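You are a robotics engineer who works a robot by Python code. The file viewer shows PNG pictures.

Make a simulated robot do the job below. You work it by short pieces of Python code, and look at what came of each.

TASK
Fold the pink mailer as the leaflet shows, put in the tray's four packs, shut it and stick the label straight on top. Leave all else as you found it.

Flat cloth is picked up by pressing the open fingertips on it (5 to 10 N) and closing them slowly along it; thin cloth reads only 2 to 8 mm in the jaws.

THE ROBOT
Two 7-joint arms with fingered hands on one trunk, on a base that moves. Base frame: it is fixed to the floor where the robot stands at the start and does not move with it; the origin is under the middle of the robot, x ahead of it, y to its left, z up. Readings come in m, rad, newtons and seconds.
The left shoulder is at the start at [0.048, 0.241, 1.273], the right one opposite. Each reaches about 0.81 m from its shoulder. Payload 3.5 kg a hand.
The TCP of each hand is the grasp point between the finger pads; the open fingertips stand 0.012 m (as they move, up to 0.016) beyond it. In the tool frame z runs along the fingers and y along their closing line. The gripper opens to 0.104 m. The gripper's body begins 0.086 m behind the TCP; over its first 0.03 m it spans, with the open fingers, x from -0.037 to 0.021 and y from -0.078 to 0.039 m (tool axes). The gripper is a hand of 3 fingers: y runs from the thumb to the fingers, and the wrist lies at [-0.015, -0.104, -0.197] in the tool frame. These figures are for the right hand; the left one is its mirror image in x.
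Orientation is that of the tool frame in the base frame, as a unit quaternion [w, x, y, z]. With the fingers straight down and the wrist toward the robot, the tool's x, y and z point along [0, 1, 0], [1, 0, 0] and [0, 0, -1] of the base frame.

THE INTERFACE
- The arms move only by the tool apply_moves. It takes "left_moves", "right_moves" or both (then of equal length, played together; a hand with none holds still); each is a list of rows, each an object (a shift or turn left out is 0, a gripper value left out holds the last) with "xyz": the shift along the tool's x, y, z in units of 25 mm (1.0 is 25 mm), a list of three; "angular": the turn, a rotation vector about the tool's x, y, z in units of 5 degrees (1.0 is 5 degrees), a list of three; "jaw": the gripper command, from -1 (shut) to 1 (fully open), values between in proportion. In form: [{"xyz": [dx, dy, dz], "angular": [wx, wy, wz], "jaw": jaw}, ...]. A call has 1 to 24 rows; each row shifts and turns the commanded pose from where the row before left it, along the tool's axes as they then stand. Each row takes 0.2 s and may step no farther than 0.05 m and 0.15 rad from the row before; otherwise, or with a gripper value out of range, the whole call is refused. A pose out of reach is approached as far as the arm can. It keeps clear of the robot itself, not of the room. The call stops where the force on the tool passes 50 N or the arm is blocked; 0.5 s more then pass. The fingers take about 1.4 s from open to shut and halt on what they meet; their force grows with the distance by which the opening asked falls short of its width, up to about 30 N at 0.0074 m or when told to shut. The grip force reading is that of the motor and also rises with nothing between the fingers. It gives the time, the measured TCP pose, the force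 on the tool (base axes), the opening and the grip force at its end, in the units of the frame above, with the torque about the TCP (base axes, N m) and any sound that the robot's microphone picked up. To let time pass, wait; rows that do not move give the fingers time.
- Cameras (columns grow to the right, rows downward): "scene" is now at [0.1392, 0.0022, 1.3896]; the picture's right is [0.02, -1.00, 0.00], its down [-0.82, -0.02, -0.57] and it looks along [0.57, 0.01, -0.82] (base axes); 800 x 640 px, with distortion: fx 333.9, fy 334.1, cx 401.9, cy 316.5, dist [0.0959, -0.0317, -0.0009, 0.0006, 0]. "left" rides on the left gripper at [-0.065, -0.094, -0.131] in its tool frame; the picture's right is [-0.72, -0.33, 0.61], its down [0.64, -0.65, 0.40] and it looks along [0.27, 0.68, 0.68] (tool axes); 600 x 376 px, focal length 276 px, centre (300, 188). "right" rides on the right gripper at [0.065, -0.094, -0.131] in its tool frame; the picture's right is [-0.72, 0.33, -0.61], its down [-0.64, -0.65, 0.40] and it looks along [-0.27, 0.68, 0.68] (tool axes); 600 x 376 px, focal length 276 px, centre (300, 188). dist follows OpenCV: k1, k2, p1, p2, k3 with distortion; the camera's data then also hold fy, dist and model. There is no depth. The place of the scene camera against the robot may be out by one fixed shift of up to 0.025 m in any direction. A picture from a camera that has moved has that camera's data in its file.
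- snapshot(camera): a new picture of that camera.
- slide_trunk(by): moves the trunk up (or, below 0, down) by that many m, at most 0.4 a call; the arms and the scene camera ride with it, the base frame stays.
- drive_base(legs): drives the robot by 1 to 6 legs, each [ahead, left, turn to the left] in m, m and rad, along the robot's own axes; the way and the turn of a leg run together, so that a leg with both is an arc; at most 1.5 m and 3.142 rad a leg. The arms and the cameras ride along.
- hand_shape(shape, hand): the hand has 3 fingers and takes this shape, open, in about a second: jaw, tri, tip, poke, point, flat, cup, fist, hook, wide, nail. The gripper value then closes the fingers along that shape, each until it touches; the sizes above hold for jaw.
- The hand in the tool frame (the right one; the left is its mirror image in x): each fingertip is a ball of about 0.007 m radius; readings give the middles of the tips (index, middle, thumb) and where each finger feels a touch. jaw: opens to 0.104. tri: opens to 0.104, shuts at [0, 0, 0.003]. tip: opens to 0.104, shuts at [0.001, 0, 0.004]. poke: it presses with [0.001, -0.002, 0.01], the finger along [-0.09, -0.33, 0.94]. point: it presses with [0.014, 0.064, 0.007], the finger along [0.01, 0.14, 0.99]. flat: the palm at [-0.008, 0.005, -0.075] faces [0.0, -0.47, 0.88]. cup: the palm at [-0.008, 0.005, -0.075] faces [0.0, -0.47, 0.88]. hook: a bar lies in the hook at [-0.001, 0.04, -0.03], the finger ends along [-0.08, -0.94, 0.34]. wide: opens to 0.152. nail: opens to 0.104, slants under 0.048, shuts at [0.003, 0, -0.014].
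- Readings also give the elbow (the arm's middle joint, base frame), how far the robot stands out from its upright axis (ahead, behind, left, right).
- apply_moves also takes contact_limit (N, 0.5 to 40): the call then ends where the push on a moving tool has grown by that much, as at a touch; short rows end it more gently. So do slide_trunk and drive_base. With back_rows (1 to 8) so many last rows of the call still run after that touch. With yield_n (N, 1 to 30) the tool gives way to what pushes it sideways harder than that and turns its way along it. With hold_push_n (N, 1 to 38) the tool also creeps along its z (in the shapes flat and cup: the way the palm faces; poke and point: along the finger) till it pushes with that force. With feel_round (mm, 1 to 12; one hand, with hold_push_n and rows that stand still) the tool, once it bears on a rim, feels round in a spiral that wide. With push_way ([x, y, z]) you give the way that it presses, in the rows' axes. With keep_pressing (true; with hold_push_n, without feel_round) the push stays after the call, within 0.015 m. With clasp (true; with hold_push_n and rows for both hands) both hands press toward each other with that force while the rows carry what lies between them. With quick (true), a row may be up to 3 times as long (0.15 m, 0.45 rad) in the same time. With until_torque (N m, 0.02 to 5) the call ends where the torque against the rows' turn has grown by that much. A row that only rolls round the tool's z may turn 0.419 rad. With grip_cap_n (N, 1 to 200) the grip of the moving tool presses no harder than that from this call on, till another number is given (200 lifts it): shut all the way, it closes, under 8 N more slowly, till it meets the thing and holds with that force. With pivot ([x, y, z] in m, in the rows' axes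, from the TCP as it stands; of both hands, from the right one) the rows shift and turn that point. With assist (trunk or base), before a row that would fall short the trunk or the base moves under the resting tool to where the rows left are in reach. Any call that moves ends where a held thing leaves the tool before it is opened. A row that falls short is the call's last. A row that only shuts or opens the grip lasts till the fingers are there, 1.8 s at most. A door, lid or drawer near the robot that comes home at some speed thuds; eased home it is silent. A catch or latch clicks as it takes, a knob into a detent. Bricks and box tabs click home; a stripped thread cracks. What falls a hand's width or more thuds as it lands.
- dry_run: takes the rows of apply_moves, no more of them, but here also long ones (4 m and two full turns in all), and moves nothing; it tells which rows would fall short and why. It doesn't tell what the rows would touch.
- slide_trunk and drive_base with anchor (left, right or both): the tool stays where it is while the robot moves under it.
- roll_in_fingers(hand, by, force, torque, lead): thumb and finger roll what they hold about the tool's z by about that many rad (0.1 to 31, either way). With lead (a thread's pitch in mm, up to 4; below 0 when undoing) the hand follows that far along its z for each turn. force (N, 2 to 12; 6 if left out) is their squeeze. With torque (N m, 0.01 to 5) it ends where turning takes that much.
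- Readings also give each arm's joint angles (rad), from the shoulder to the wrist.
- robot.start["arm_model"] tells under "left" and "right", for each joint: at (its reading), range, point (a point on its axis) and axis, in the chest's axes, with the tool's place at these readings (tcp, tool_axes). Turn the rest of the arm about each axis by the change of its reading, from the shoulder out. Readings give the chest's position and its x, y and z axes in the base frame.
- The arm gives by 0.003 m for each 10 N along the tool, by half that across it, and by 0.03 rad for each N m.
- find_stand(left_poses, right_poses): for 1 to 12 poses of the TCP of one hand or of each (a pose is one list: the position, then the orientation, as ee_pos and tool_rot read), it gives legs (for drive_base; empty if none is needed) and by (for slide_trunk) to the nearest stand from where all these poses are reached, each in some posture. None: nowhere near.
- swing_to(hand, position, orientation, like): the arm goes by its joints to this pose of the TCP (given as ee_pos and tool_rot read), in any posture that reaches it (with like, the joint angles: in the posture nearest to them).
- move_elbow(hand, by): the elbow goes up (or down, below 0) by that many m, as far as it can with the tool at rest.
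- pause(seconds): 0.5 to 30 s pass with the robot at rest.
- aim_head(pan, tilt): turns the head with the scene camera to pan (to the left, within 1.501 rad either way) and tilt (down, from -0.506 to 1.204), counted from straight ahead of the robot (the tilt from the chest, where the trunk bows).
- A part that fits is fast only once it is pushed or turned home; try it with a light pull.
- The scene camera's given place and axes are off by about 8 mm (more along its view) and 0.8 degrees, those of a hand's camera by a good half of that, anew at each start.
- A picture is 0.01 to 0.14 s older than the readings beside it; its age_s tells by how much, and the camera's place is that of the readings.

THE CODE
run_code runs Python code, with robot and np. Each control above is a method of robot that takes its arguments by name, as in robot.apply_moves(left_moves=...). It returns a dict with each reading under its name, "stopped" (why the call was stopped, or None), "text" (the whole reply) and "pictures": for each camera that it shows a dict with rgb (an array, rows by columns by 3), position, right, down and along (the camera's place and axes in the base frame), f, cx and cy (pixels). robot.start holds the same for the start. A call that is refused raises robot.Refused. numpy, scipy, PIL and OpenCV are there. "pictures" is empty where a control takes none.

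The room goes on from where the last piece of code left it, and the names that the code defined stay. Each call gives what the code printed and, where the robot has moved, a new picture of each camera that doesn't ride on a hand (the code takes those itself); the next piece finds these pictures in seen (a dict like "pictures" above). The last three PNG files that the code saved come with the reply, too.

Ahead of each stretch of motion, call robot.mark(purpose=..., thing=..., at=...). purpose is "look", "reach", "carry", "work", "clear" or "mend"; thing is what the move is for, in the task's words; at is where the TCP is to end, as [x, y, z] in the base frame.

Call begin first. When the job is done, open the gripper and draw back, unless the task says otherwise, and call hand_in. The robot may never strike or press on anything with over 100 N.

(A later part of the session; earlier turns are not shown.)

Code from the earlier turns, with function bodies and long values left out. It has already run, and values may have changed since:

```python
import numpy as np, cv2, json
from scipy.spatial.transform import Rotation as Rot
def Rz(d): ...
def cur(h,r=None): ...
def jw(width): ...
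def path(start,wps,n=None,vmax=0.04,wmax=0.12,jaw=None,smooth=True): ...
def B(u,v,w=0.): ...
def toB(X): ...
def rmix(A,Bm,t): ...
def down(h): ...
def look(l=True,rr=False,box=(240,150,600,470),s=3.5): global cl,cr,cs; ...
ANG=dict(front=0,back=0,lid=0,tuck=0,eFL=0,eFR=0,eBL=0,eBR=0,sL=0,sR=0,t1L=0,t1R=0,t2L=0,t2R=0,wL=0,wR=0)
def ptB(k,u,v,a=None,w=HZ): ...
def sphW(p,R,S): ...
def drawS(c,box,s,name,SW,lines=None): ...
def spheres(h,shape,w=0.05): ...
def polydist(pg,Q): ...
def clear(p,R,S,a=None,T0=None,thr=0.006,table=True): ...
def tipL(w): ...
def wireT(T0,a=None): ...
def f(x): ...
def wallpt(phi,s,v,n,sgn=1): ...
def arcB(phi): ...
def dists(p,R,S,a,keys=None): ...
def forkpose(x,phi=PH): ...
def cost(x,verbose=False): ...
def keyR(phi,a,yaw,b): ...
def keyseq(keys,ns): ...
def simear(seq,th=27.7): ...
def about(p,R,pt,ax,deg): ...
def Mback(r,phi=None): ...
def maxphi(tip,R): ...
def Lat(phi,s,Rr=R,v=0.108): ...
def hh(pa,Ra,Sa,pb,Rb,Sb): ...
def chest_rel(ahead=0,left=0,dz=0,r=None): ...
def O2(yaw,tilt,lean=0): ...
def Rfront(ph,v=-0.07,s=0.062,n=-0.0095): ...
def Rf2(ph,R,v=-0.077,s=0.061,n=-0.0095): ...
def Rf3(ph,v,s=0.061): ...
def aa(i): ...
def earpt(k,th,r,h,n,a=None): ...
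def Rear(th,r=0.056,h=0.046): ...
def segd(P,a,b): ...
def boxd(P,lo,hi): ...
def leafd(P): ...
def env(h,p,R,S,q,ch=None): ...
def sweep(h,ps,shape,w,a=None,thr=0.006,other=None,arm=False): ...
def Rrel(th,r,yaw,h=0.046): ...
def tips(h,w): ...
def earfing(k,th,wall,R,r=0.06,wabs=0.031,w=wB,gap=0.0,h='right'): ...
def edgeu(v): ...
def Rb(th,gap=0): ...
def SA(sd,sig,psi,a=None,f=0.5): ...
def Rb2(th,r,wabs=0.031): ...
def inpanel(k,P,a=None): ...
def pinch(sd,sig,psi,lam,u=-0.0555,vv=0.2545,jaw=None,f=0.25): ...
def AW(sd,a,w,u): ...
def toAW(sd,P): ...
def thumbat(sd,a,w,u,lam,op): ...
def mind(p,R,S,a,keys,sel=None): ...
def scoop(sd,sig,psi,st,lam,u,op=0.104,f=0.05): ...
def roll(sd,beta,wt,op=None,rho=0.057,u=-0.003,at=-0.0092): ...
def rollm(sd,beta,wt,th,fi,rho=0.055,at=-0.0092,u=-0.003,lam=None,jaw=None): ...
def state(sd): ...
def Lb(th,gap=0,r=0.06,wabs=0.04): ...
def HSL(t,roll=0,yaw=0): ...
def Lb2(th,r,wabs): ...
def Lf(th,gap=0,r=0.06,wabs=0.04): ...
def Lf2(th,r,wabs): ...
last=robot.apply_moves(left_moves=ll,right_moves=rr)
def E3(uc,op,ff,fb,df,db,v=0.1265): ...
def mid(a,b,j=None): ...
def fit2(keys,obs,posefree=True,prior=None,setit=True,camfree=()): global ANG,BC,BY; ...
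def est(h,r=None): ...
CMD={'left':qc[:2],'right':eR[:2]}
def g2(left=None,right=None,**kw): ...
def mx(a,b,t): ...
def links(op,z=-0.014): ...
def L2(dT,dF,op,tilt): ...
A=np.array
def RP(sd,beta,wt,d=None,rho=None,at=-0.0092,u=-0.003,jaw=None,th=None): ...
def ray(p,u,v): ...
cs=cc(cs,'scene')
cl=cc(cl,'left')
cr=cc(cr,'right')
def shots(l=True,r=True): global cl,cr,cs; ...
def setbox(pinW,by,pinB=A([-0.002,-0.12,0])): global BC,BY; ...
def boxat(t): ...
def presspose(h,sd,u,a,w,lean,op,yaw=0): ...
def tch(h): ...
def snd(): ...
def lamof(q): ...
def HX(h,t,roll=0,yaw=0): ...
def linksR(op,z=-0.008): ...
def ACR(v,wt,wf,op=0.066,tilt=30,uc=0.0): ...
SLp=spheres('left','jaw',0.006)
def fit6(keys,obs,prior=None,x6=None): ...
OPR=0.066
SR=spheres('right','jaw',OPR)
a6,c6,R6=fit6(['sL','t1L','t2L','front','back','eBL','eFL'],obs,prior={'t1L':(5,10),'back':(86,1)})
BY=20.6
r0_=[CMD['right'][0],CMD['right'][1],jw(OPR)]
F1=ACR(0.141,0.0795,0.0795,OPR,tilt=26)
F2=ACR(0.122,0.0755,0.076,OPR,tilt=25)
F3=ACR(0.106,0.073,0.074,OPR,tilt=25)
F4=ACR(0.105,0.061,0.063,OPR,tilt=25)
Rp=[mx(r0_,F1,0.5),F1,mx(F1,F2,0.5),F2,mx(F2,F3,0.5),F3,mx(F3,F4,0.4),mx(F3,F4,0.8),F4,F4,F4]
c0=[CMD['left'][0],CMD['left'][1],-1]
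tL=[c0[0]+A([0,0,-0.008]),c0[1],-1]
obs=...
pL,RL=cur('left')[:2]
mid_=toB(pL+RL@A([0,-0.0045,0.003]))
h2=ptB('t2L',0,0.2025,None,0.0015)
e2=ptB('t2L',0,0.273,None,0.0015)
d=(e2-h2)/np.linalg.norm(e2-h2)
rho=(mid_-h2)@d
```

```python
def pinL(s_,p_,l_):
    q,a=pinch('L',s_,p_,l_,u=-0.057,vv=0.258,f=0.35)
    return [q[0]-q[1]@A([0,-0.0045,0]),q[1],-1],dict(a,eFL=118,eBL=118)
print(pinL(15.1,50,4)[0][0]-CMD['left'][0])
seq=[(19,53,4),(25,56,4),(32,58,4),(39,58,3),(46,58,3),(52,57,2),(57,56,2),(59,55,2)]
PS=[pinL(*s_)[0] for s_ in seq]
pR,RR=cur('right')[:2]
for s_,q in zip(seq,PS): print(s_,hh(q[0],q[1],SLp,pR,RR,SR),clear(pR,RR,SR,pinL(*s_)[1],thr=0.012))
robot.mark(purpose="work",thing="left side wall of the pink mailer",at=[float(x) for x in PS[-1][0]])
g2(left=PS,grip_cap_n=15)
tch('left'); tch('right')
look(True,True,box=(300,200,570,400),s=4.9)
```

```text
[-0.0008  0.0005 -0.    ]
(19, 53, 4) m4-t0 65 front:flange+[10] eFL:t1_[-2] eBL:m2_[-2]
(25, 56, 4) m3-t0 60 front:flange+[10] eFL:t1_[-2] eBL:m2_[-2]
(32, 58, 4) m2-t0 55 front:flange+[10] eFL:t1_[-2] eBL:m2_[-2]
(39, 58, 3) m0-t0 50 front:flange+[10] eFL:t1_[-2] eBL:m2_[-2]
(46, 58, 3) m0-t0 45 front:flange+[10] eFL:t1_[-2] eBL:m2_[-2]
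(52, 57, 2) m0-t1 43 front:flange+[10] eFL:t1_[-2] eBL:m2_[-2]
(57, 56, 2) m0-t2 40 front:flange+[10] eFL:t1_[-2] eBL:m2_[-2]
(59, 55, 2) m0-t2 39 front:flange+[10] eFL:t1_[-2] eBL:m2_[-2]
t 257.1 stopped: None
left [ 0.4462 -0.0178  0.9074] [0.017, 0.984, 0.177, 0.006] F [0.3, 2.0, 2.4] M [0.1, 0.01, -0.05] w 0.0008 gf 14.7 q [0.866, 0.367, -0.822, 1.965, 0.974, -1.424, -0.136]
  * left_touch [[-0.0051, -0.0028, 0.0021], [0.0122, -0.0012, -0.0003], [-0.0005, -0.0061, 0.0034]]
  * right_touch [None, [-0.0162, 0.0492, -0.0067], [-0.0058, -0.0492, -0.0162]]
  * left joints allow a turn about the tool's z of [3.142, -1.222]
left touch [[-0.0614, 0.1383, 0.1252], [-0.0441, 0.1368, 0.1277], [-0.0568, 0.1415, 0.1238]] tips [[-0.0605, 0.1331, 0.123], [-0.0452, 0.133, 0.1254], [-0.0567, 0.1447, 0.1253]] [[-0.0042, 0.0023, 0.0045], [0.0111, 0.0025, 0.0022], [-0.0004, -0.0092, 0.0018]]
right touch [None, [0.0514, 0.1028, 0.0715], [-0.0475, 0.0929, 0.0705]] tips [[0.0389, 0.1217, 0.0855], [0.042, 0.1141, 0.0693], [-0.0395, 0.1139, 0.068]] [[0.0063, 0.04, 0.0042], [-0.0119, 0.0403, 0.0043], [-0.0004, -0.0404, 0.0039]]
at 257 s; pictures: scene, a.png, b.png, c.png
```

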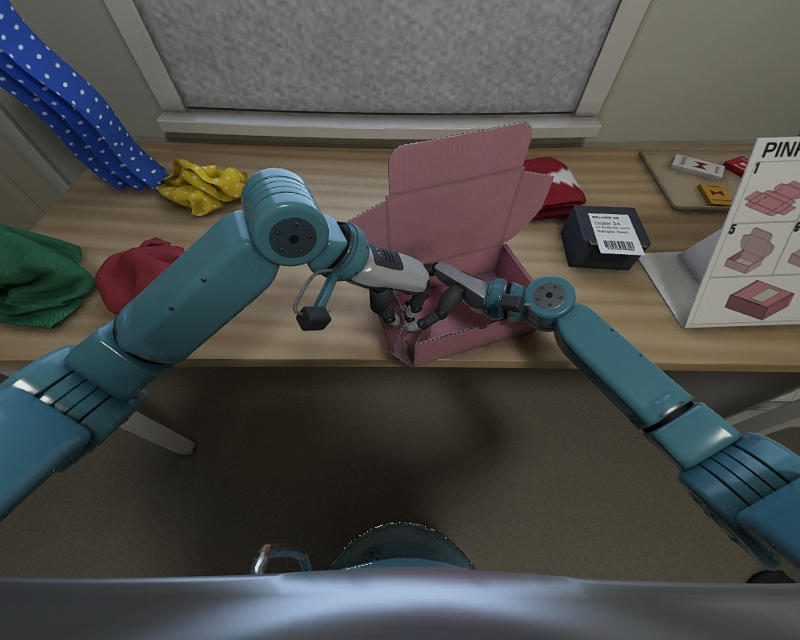

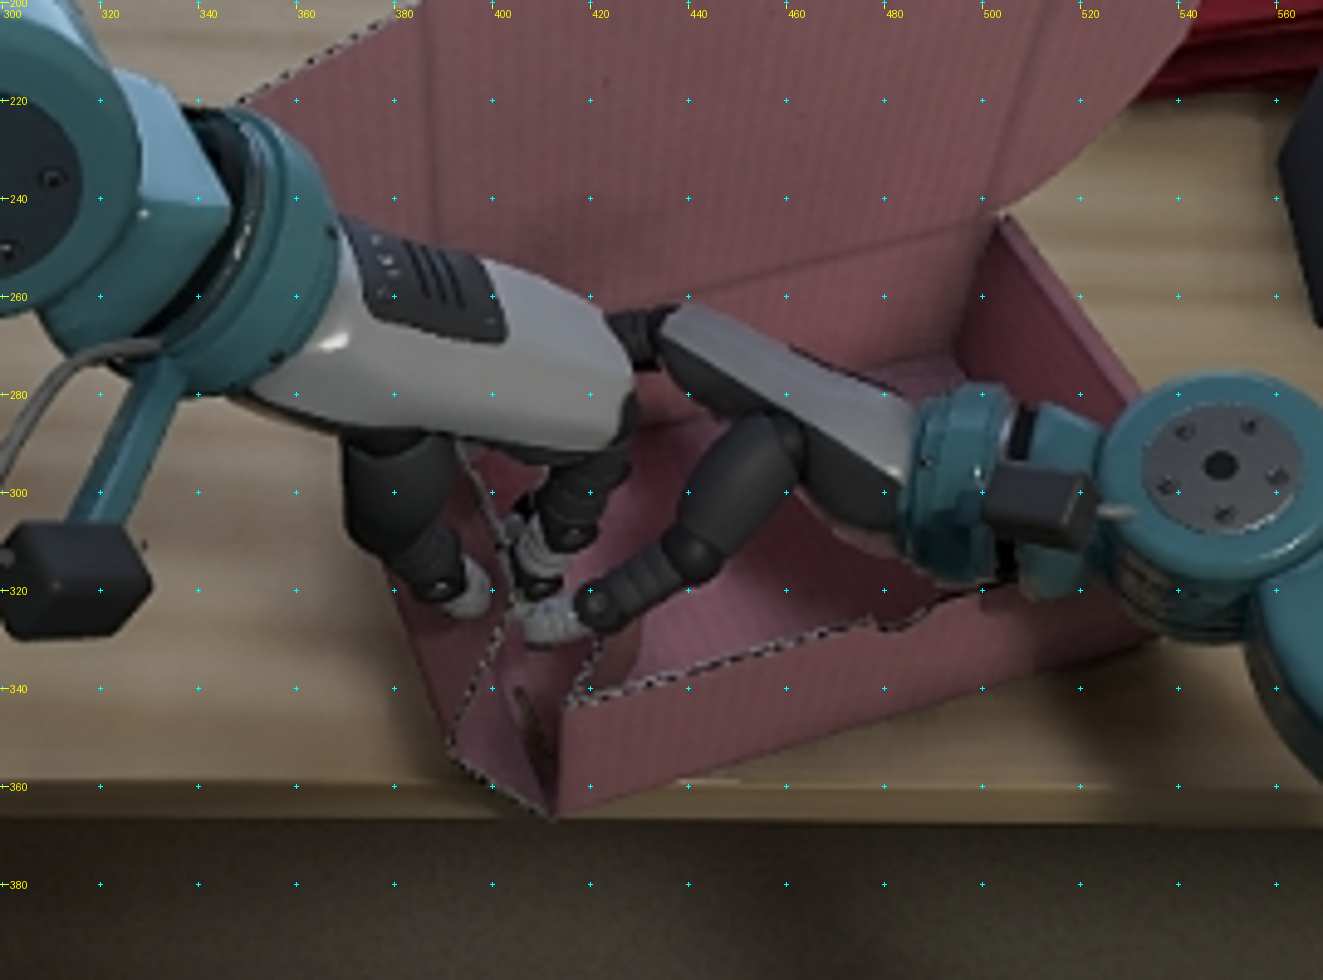

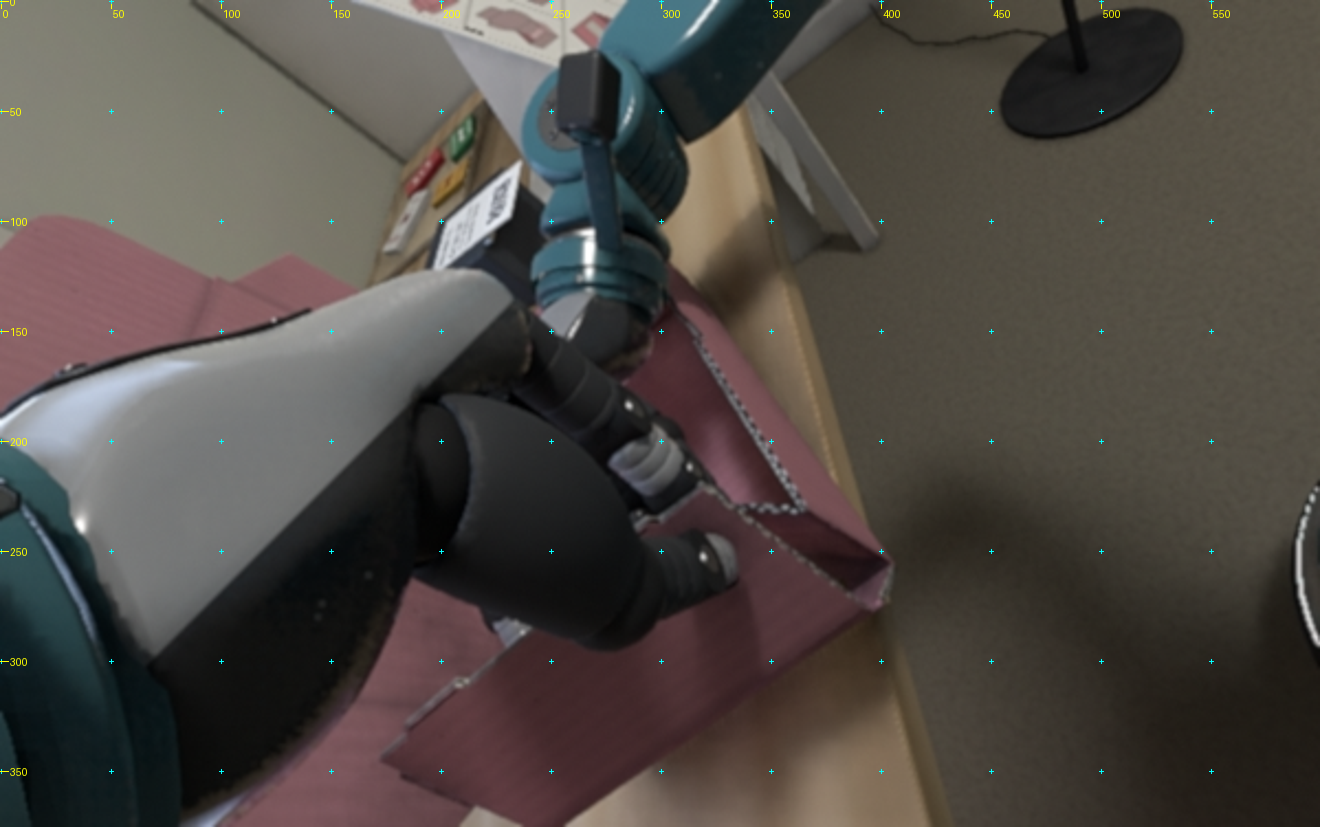

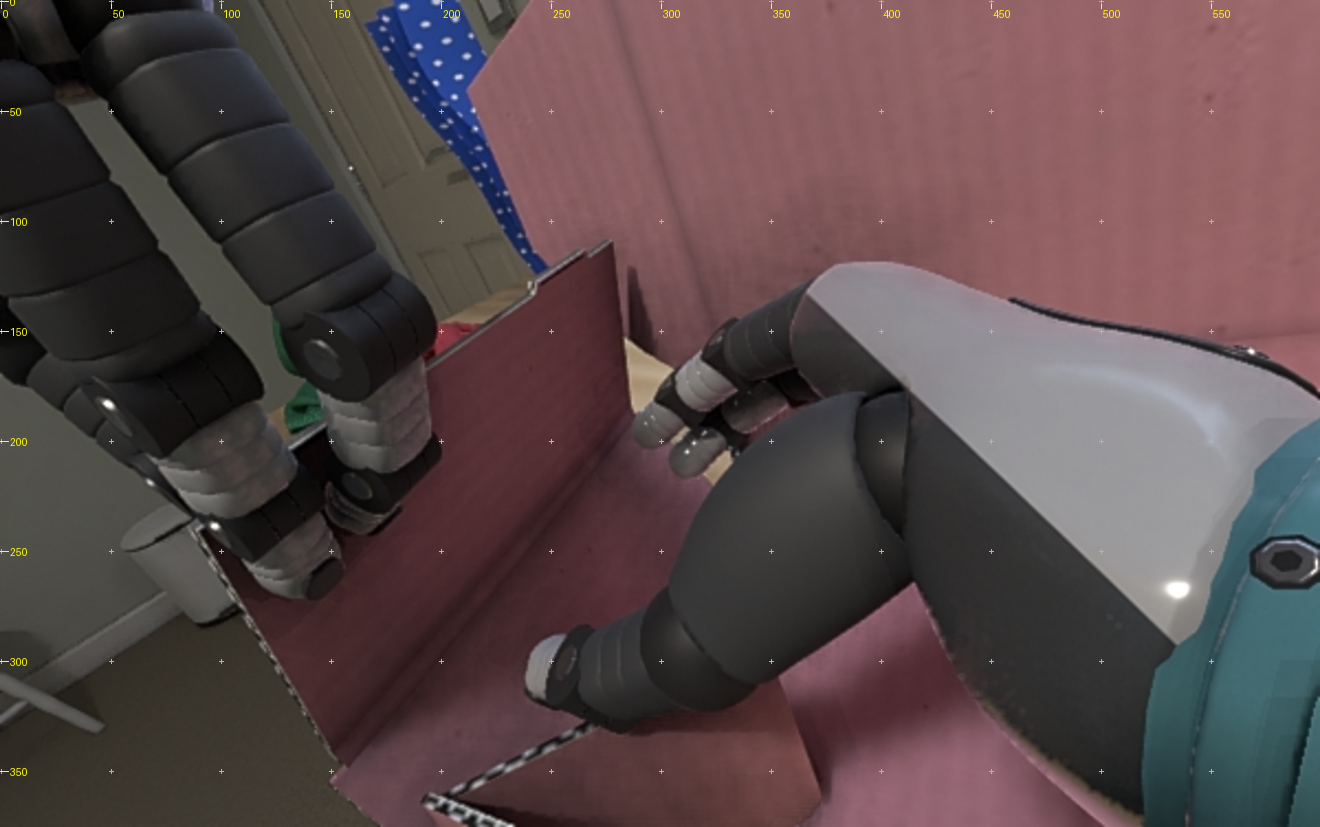

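```python
def FLOOR(v,w,tilt=65,op=OPR,uc=0.002):
    R=HX('right',tilt,3.5); S=spheres('right','jaw',op)
    low=min((R@s[:3])[2]-s[3] for s in S[[10,20]])
    return [B(uc,v,w-low),R,jw(op)]
r0_=[CMD['right'][0],CMD['right'][1],jw(OPR)]; pR,RR=cur('right')[:2]
k1=[pR+A([0,0,0.002]),RR,jw(OPR)]; k2=[pR+A([0,0,0.016])+Rz(BY)@A([0,-0.012,0]),RR,jw(OPR)]
FL0=FLOOR(-0.03,0.025); FL1=FLOOR(-0.032,0.003); FL2=FLOOR(-0.032,-0.003)
km=[B(0.0,0.035,0.088),rmix(RR,FL0[1],0.55)]
Rp=[mx(r0_,k1,0.5),k1,k2]+path(k2[:2],[km,FL0[:2]],n=8,jaw=jw(OPR))+[mx(FL0,FL1,0.6),FL1,FL2,FL2]
a=pinL(59,55,2)[1]; a.update(eFL=85,eBL=85,front=86,back=86)
pL,RL=cur('left')[:2]
for q in Rp[1:]: print(toB(q[0]).round(3),clear(q[0],q[1],SR,a,thr=0.012),hh(pL,RL,SLp,q[0],q[1],SR))
g2(right=Rp,dry=True)
aa=SA('L',86,52,f=0.35); aa.update(eFL=88,eBL=88,front=86,back=86)
h2=A(toAW('L',B(*ptB('t2L',0,0.2025,aa,0.0015))))[:2]; e2=A(toAW('L',B(*ptB('t2L',0,0.273,aa,0.0015))))[:2]; d2=(e2-h2)/np.linalg.norm(e2-h2); n2=A([-d2[1],d2[0]]); print(h2,e2)
def TH(a_,w_,u,lam,op=0.05): 
    o=thumbat('L',a_,w_,u,lam,op); return [o[0],o[1],jw(op)]
RG=[TH(*(h2+d2*r+n2*0.009),u,l) for r,l,u in ((0.050,15,-0.057),(0.045,23,-0.056),(0.038,31,-0.052),(0.030,39,-0.045),(0.022,47,-0.036),(0.013,54,-0.027),(0.004,58,-0.018))]+[TH(-0.0105,0.078,-0.01,57),TH(-0.0095,0.067,-0.003,52)]
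PU=[pinL(*s_)[0] for s_ in ((63,55,2),(70,54,3),(77,53,5),(83,52,7),(86,52,9))]
SL5=spheres('left','jaw',0.05)
for q in PU: print('pull',np.round(toAW('L',q[0]),3),hh(q[0],q[1],SLp,FL1[0],FL1[1],SR))
for q in RG: print(np.round(toAW('L',q[0]),3),clear(q[0],q[1],SL5,aa,thr=0.012),hh(q[0],q[1],SL5,FL1[0],FL1[1],SR))
S1=[RP('L',b,wt,d=0.066,jaw=jw(0.05)) for b,wt in ((42,0.066),(50,0.065),(58,0.064),(66,0.063),(75,0.060),(84,0.057),(92,0.054),(100,0.051))]
for q in S1[::3]+S1[-1:]: print(hh(q[0],q[1],SL5,FL1[0],FL1[1],SR))
g2(left=PU+RG+S1,dry=True)
```

```text
[0.    0.113 0.078] front:wrist_[11] eFL:t0+[3] eBL:m0+[3] m0-t2 39
[0.    0.101 0.092]  m0-t0 33
[0.    0.092 0.091]  m0-t0 38
[0.    0.075 0.09 ]  m1-t0 51
[0.    0.058 0.089]  m2-t0 64
[0.    0.041 0.088]  m3-t0 78
[0.    0.022 0.078]  m3-t1 99
[0.001 0.001 0.062]  i7-cam 109
[ 0.002 -0.02   0.046]  i6-cam 110
[ 0.002 -0.03   0.039]  i6-cam 110
[ 0.002 -0.031  0.025] floor:m0+[10] TABLE:m0[12] i6-cam 109
[ 0.002 -0.032  0.017] floor:m0+[1] TABLE:m0[3] i6-cam 110
[ 0.002 -0.032  0.011] floor:m0+[-5] TABLE:m0[-3] i6-cam 110
[ 0.002 -0.032  0.011] floor:m0+[-5] TABLE:m0[-3] i6-cam 110
every row is in reach
right fingertips at the last pose, as now bent (base frame): [[0.593, -0.132, 0.792], [0.599, -0.146, 0.785], [0.521, -0.17, 0.789]]
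[-0.0037  0.0815] [0.0487 0.1287]
pull [-0.004  0.126 -0.057] i6-cam 101
pull [ 0.01   0.127 -0.057] i6-cam 89
pull [ 0.024  0.126 -0.057] i6-cam 77
pull [ 0.036  0.124 -0.057] i6-cam 68
pull [ 0.042  0.123 -0.057] i6-cam 64
[ 0.058  0.133 -0.057] t2L:t0_[1] i5-cam 49
[ 0.053  0.134 -0.056] t2L:t0_[1] i3-cam 58
[ 0.045  0.133 -0.052] t2L:t0_[1] i3-cam 70
[ 0.036  0.131 -0.045] t2L:t0_[1] i0-cam 84
[ 0.027  0.129 -0.036] t2L:t0_[1] i0-cam 98
[ 0.017  0.125 -0.027] t1L:t0+[9] t2L:t0_[1] i0-cam 114
[ 0.008  0.12  -0.018] sL:t0+[10] t1L:t0_[2] t2L:t0_[1] i0-cam 128
[ 0.005  0.107 -0.01 ] eFL:t0_[10] sL:t0_[-2] t1L:t0_[-3] t2L:t0_[0] i0-cam 137
[ 0.008  0.095 -0.003] eFL:t0_[4] eBL:t0_[8] sL:t0_[-4] t1L:t0_[1] t2L:i0_[-4] m0-i7 135
beta 42 rho 0.0488 lam 48.3 op 0.0500 [0.0347 0.1153]
beta 50 rho 0.0483 lam 43.1 op 0.0500 [0.039  0.1101]
beta 58 rho 0.0482 lam 37.9 op 0.0500 [0.0429 0.1045]
beta 66 rho 0.0485 lam 32.8 op 0.0500 [0.0463 0.0987]
beta 75 rho 0.0484 lam 28.5 op 0.0500 [0.0488 0.0915]
beta 84 rho 0.0492 lam 24.3 op 0.0500 [0.051  0.0841]
beta 92 rho 0.0506 lam 20.6 op 0.0500 [0.0526 0.0772]
beta 100 rho 0.0529 lam 16.6 op 0.0500 [0.0541 0.0698]
m0-i7 131
m0-i5 115
m0-i3 102
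m0-i2 98
every row is in reach
left fingertips at the last pose, as now bent (base frame): [[0.504, -0.037, 0.839], [0.519, -0.032, 0.842], [0.505, -0.025, 0.838]]
at 257 s; pictures: scene
```

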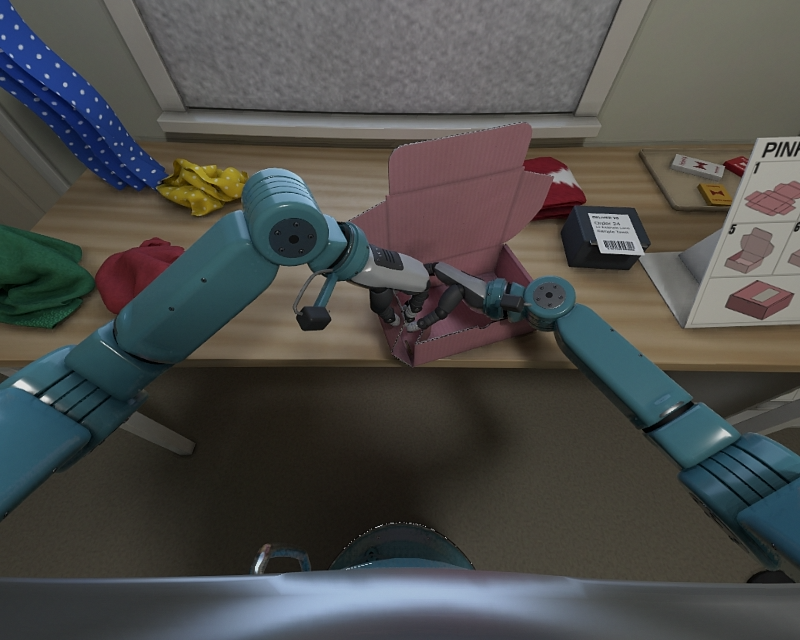

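```python
FL0=FLOOR(-0.008,0.025); FL1=FLOOR(-0.01,0.003); FL2=FLOOR(-0.01,-0.002)
km=[B(0.0,0.045,0.088),rmix(RR,FL0[1],0.55)]
Rp=[mx(r0_,k1,0.5),k1,k2]+path(k2[:2],[km,FL0[:2]],n=7,jaw=jw(OPR))+[mx(FL0,FL1,0.65),FL1,FL2,FL2]
robot.mark(purpose="reach",thing="floor of the pink mailer",at=[float(x) for x in FL1[0]])
g2(right=Rp)
tch('left'); tch('right'); print(last['left_ft_force'])
look(True,True,box=(300,200,570,400),s=4.9)
```

```text
t 260.3 stopped: None
right [ 0.552  -0.1332  0.7992] [-0.172, 0.529, 0.82, 0.134] F [-4.5, 1.2, 11.7] M [0.08, -0.23, 0.11] w 0.0643 gf 0.1 q [0.766, 0.623, -0.873, 1.573, 1.049, -0.808, 0.353]
  * left_touch [[-0.0046, -0.0007, 0.0047], [0.012, -0.0017, 0.0049], [-0.0003, -0.0062, 0.0008]]
  * right_touch [[0.0088, 0.0526, -0.0097], [-0.0134, 0.0371, 0.012], [-0.0051, -0.045, 0.0111]]
  * right joints allow a turn about the tool's z of [2.443, -1.396]
left touch [[-0.0618, 0.1341, 0.1189], [-0.0452, 0.135, 0.1187], [-0.0575, 0.1397, 0.1226]] tips [[-0.062, 0.1302, 0.1194], [-0.0459, 0.1304, 0.1229], [-0.0571, 0.1421, 0.1199]] [[-0.0048, 0.0032, 0.0043], [0.0113, 0.0031, 0.0009], [0.0001, -0.0087, 0.0034]]
right touch [[0.0541, -0.0027, 0.0337], [0.0404, -0.0144, 0.0041], [-0.0421, -0.0121, 0.0053]] tips [[0.0418, 0.0002, 0.0196], [0.0411, -0.0137, 0.0139], [-0.0388, -0.0096, 0.0146]] [[0.0063, 0.04, 0.0042], [-0.0086, 0.0382, 0.0034], [0.0009, -0.0412, 0.0038]]
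[4.2, -3.4, -7.1]
at 260 s; pictures: scene, a.png, b.png, c.png
```

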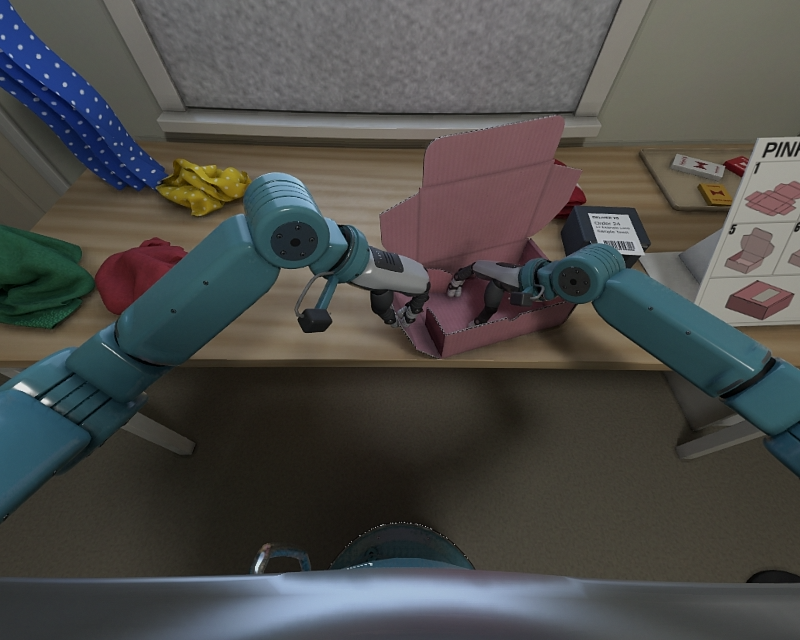

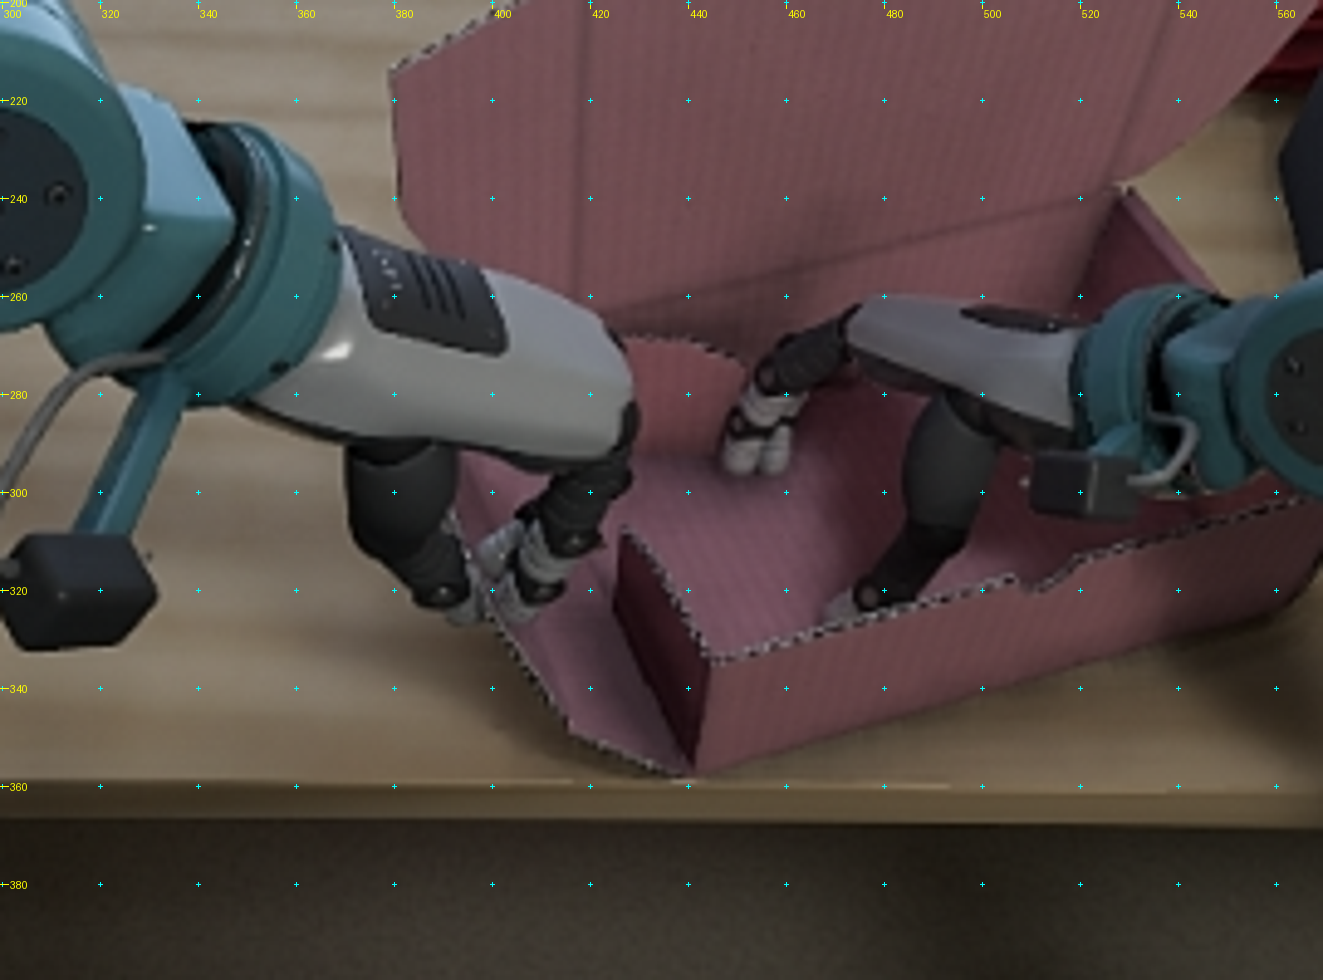

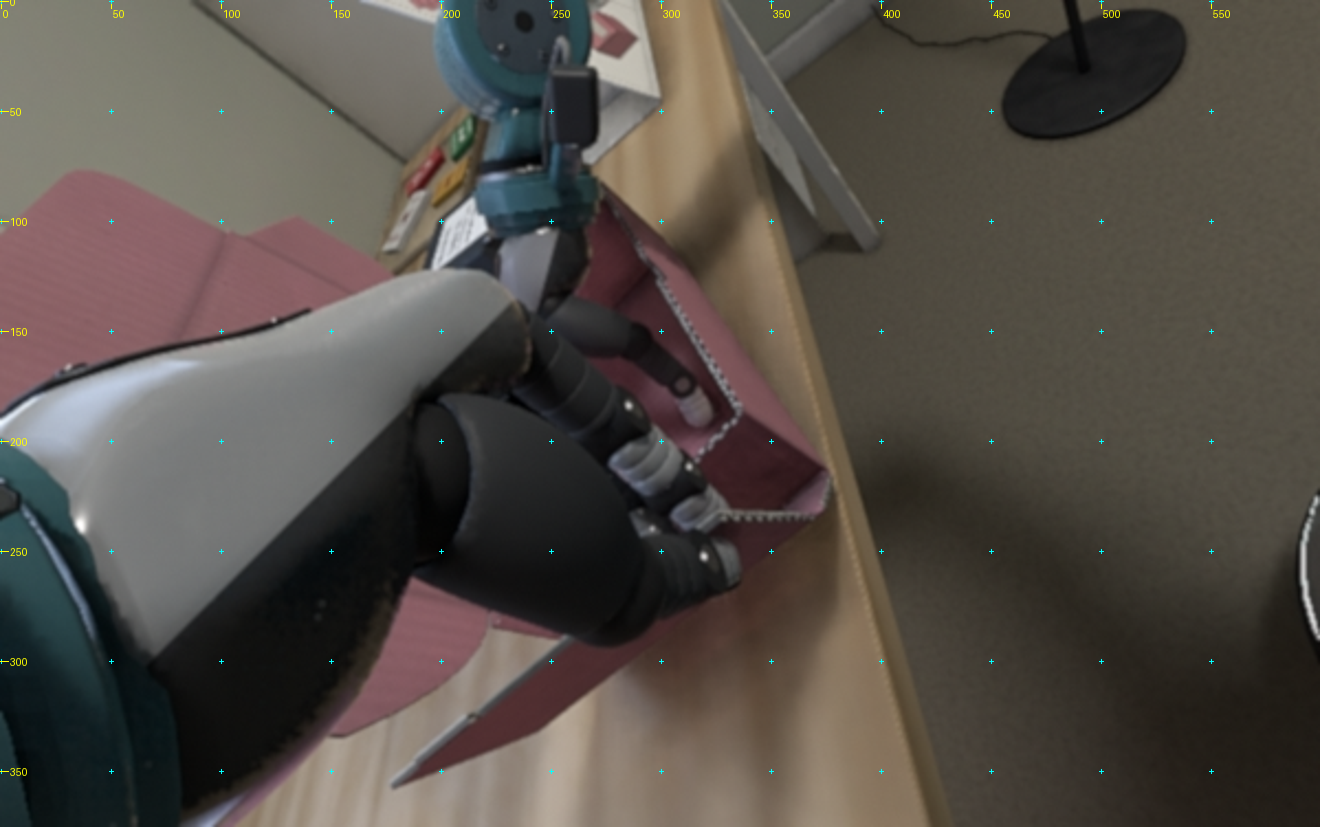

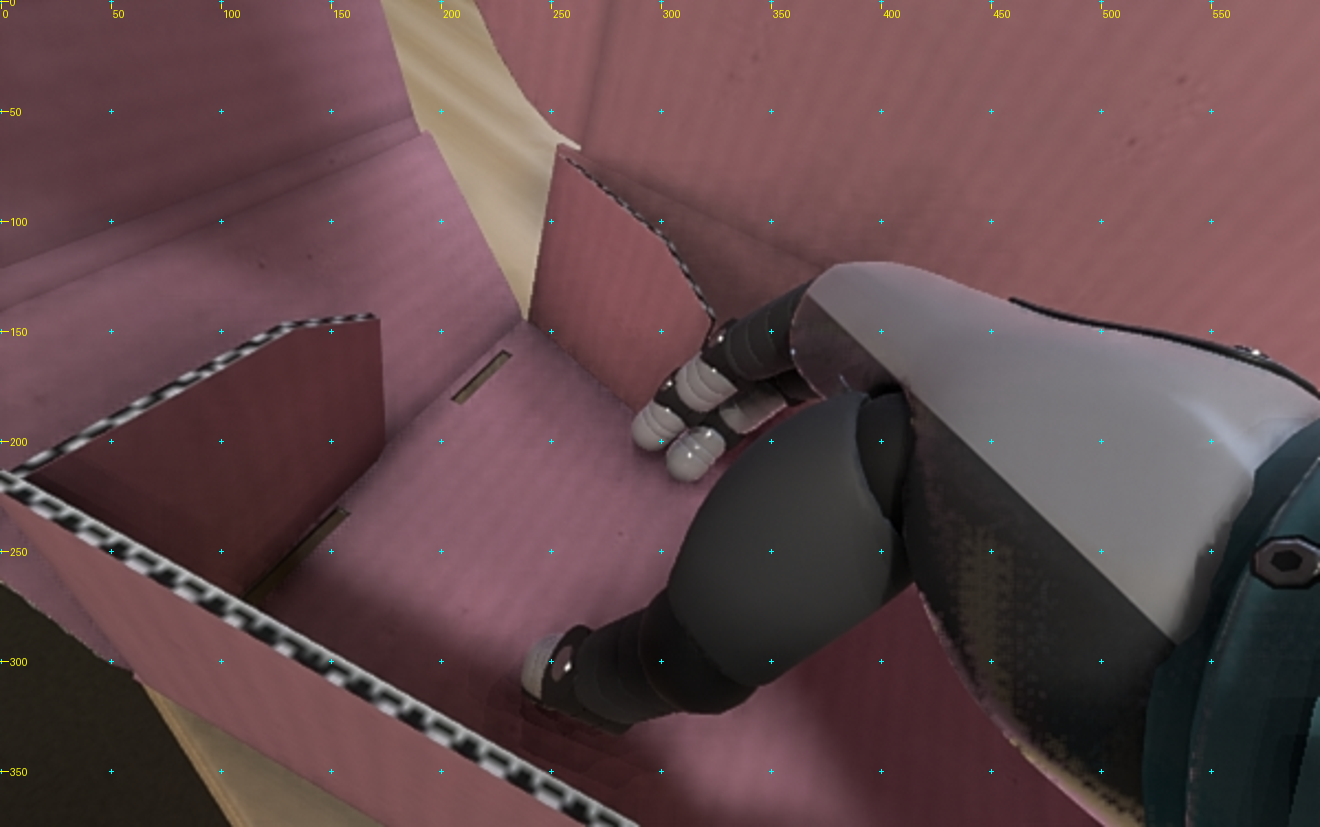

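```python
ANG.update(sL=45,t1L=10,t2L=20,eBL=145,eFL=88,front=86,back=86)
obs=[(cs,'front',-0.1525,0.1193,444,334),(cs,'floor',-0.08,0.121,441,357.5),(cs,'sL',-0.08,0.1955,416.5,349),(cs,'back',0.1505,-0.1193,529,238),(cs,'floor',-0.08,-0.123,561,324),(cs,'eFL',-0.134,0.194,427,307.5),(cs,'eBL',0.134,0.194,451,272.5),
(cl,'t2L',0.0737,0.273,178,358),(cl,'t2L',0.077,0.2025,245,333),(cl,'t2L',-0.077,0.2025,371,235),(cl,'floor',-0.08,0.121,378,214),(cl,'front',-0.1525,0.1193,337,187),
(cr,'sL',0.08,0.1955,195,59),(cr,'floor',0.0772,0.121,239,145),(cr,'back',0.1505,0.1193,253,66),(cr,'front',-0.1525,0.1193,3,216),(cr,'eFL',-0.134,0.194,171,144),(cr,'eFL',-0.082,0.194,174,208),(cr,'floor',-0.08,0.121,62,308)]
a6,c6,R6=fit6(['sL','t1L','t2L','front','back','eBL','eFL'],obs,prior={'t1L':(10,10),'back':(86,1)},x6=[0.57,-0.17,0.78,22,0,0])
for u,v in ((-0.08,0.123),(0.08,0.123),(-0.08,-0.123),(0.08,-0.123)): print((c6+R6@A([u,v,0])).round(4))
BC=A([c6[0],c6[1],0.78]); BY=float(Rot.from_matrix(R6).as_euler('ZYX',degrees=True)[0]); ANG.update(a6)
tch('left'); tch('right')
```

```text
{'sL': 53.2, 't1L': -18.2, 't2L': 35.6, 'front': 93.2, 'back': 86.4, 'eBL': 161.1, 'eFL': 89.1} [ 0.5636 -0.1734  0.7804 20.2398 -0.0621  0.1073] res [ 1.   0.3 -0.8  1.5  0.9  0.6 -0.9  0.1  1.4  0.6 -0.1 -0.2  1.2 -0.1 -1.2  0.4 -4.2  0.6  0.5  1.1 -0.9  0.5 -2.5 -0.1 -1.3  0.8 -2.3  1.5  0.6
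  0.5 -1.2 -0.7 -0.4  3.3 -0.9 -1.   2.6  0.8 -2.8  0.4]
[ 0.446  -0.0857  0.7805]
[ 0.5961 -0.0304  0.7807]
[ 0.5311 -0.3165  0.78  ]
[ 0.6812 -0.2612  0.7802]
left touch [[-0.0618, 0.1851, 0.1189], [-0.0452, 0.1862, 0.1187], [-0.0575, 0.1908, 0.1226]] tips [[-0.062, 0.1812, 0.1194], [-0.0459, 0.1816, 0.1229], [-0.0571, 0.1932, 0.1199]] [[-0.0048, 0.0032, 0.0043], [0.0113, 0.0031, 0.0009], [0.0001, -0.0087, 0.0034]]
right touch [[0.0548, 0.0489, 0.0337], [0.0411, 0.0371, 0.0041], [-0.0414, 0.0391, 0.0053]] tips [[0.0425, 0.0518, 0.0196], [0.0418, 0.0379, 0.0139], [-0.0381, 0.0416, 0.0146]] [[0.0063, 0.04, 0.0042], [-0.0086, 0.0382, 0.0034], [0.0009, -0.0412, 0.0038]]
at 260 s; pictures: none, as the robot has not moved
```

```python
ANG.update(t1L=10,t2L=30,front=90,eBL=85,eFL=85)
c0=[CMD['left'][0],CMD['left'][1],-1]; r0_=[CMD['right'][0],CMD['right'][1],jw(OPR)]
N0=pinL(38,48,3)[0]; print(toAW('L',c0[0]),toAW('L',N0[0]))
FL0=FLOOR(-0.014,0.012); FL1=FLOOR(-0.016,0.003); FL2=FLOOR(-0.016,-0.002); FU=FLOOR(0.036,0.012)
Rp=[r0_,r0_,mx(r0_,FU,0.5),FU,mx(FU,FL0,0.45),mx(FU,FL0,0.9),FL1,FL2,FL2]
PU=[pinL(*s_)[0] for s_ in ((43,51,3),(51,54,3),(59,55,3),(67,54,3),(74,53,5),(80,52,7),(85,52,9))]
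Lp=[mx(c0,N0,0.4),mx(c0,N0,0.8),N0]+[N0]*6+PU
aa=SA('L',86,52,f=0.35); aa.update(eFL=88,eBL=88,front=90,back=86)
RG=[TH(*(h2+d2*r+n2*0.009),u,l) for r,l,u in ((0.050,15,-0.057),(0.045,23,-0.056),(0.038,31,-0.052))]
for q in RG: print(hh(q[0],q[1],SL5,FL1[0],FL1[1],SR))
print(env('right',FL1[0],FL1[1],SR,last['right_joint angles']))
g2(left=Lp,right=Rp,dry=True)
```

```text
[-0.0634  0.1256 -0.057 ] [-0.0612  0.1114 -0.057 ]
i5-cam 36
i3-cam 44
i3-cam 56
(array([ 0.7792,  0.6836, -0.819 ,  1.463 ,  1.2375, -0.8138,  0.1458]), '')
every row is in reach
left fingertips at the last pose, as now bent (base frame): [[0.477, -0.121, 0.899], [0.492, -0.115, 0.902], [0.478, -0.107, 0.898]]
right fingertips at the last pose, as now bent (base frame): [[0.605, -0.166, 0.794], [0.609, -0.18, 0.788], [0.533, -0.202, 0.79]]
at 260 s; pictures: scene
```

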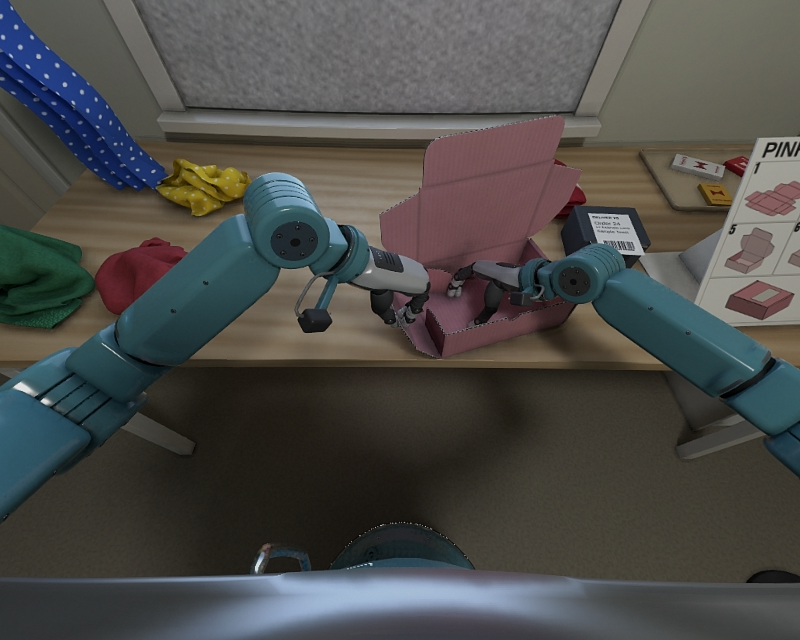

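```python
N0=pinL(33,42,4)[0]
PU=[pinL(*s_)[0] for s_ in ((33,52,4),(33,68,3),(33,84,2),(35,96,1),(43,88,1),(53,79,1),(63,70,2),(72,62,3),(80,55,5),(85,51,7))]
Lp=[mx(c0,N0,0.4),mx(c0,N0,0.8),N0]+[N0]*6+PU
robot.mark(purpose="mend",thing="left side wall of the pink mailer",at=[float(x) for x in PU[-1][0]])
g2(left=Lp,right=Rp,grip_cap_n=15)
tch('left'); tch('right'); print(last['left_ft_force'])
look(True,True,box=(330,190,600,390),s=4.9)
```

```text
t 264.7 stopped: None
left [ 0.4808 -0.1126  0.9095] [0.054, 0.982, 0.181, 0.012] F [0.7, 3.9, 12.2] M [0.62, 0.2, 0.18] w 0.0016 gf 14.9 q [0.944, 0.108, -0.895, 1.679, 0.864, -1.304, -0.15]
right [ 0.5733 -0.188   0.799 ] [-0.166, 0.533, 0.818, 0.139] F [-1.3, -1.8, 9.7] M [0.06, -0.37, -0.09] w 0.0648 gf 0.0 q [0.773, 0.689, -0.82, 1.466, 1.237, -0.785, 0.138]
  * left_touch [[-0.0078, 0.0073, -0.0067], [0.0115, 0.0012, -0.0007], [0.0031, -0.0103, 0.0075]]
  * right_touch [None, [-0.0152, 0.0407, 0.0114], None]
  * left joints allow a turn about the tool's z of [1.571, -1.571]
  * right joints allow a turn about the tool's z of [2.443, -1.047]
left touch [[-0.0644, 0.0791, 0.1369], [-0.0452, 0.0848, 0.1304], [-0.0536, 0.0952, 0.1209]] tips [[-0.065, 0.0798, 0.1246], [-0.0443, 0.0818, 0.1279], [-0.0562, 0.0966, 0.1267]] [[-0.0084, 0.0053, 0.0055], [0.0123, 0.0039, 0.0021], [0.0006, -0.0111, 0.0016]]
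right touch [None, [0.0459, -0.0239, 0.0043], None] tips [[0.0436, -0.0075, 0.0199], [0.0451, -0.0228, 0.0133], [-0.037, -0.0177, 0.0142]] [[0.0063, 0.04, 0.0042], [-0.0104, 0.0404, 0.0037], [0.0001, -0.0412, 0.0031]]
[0.7, 3.9, 12.2]
at 265 s; pictures: scene, a.png, b.png, c.png
```

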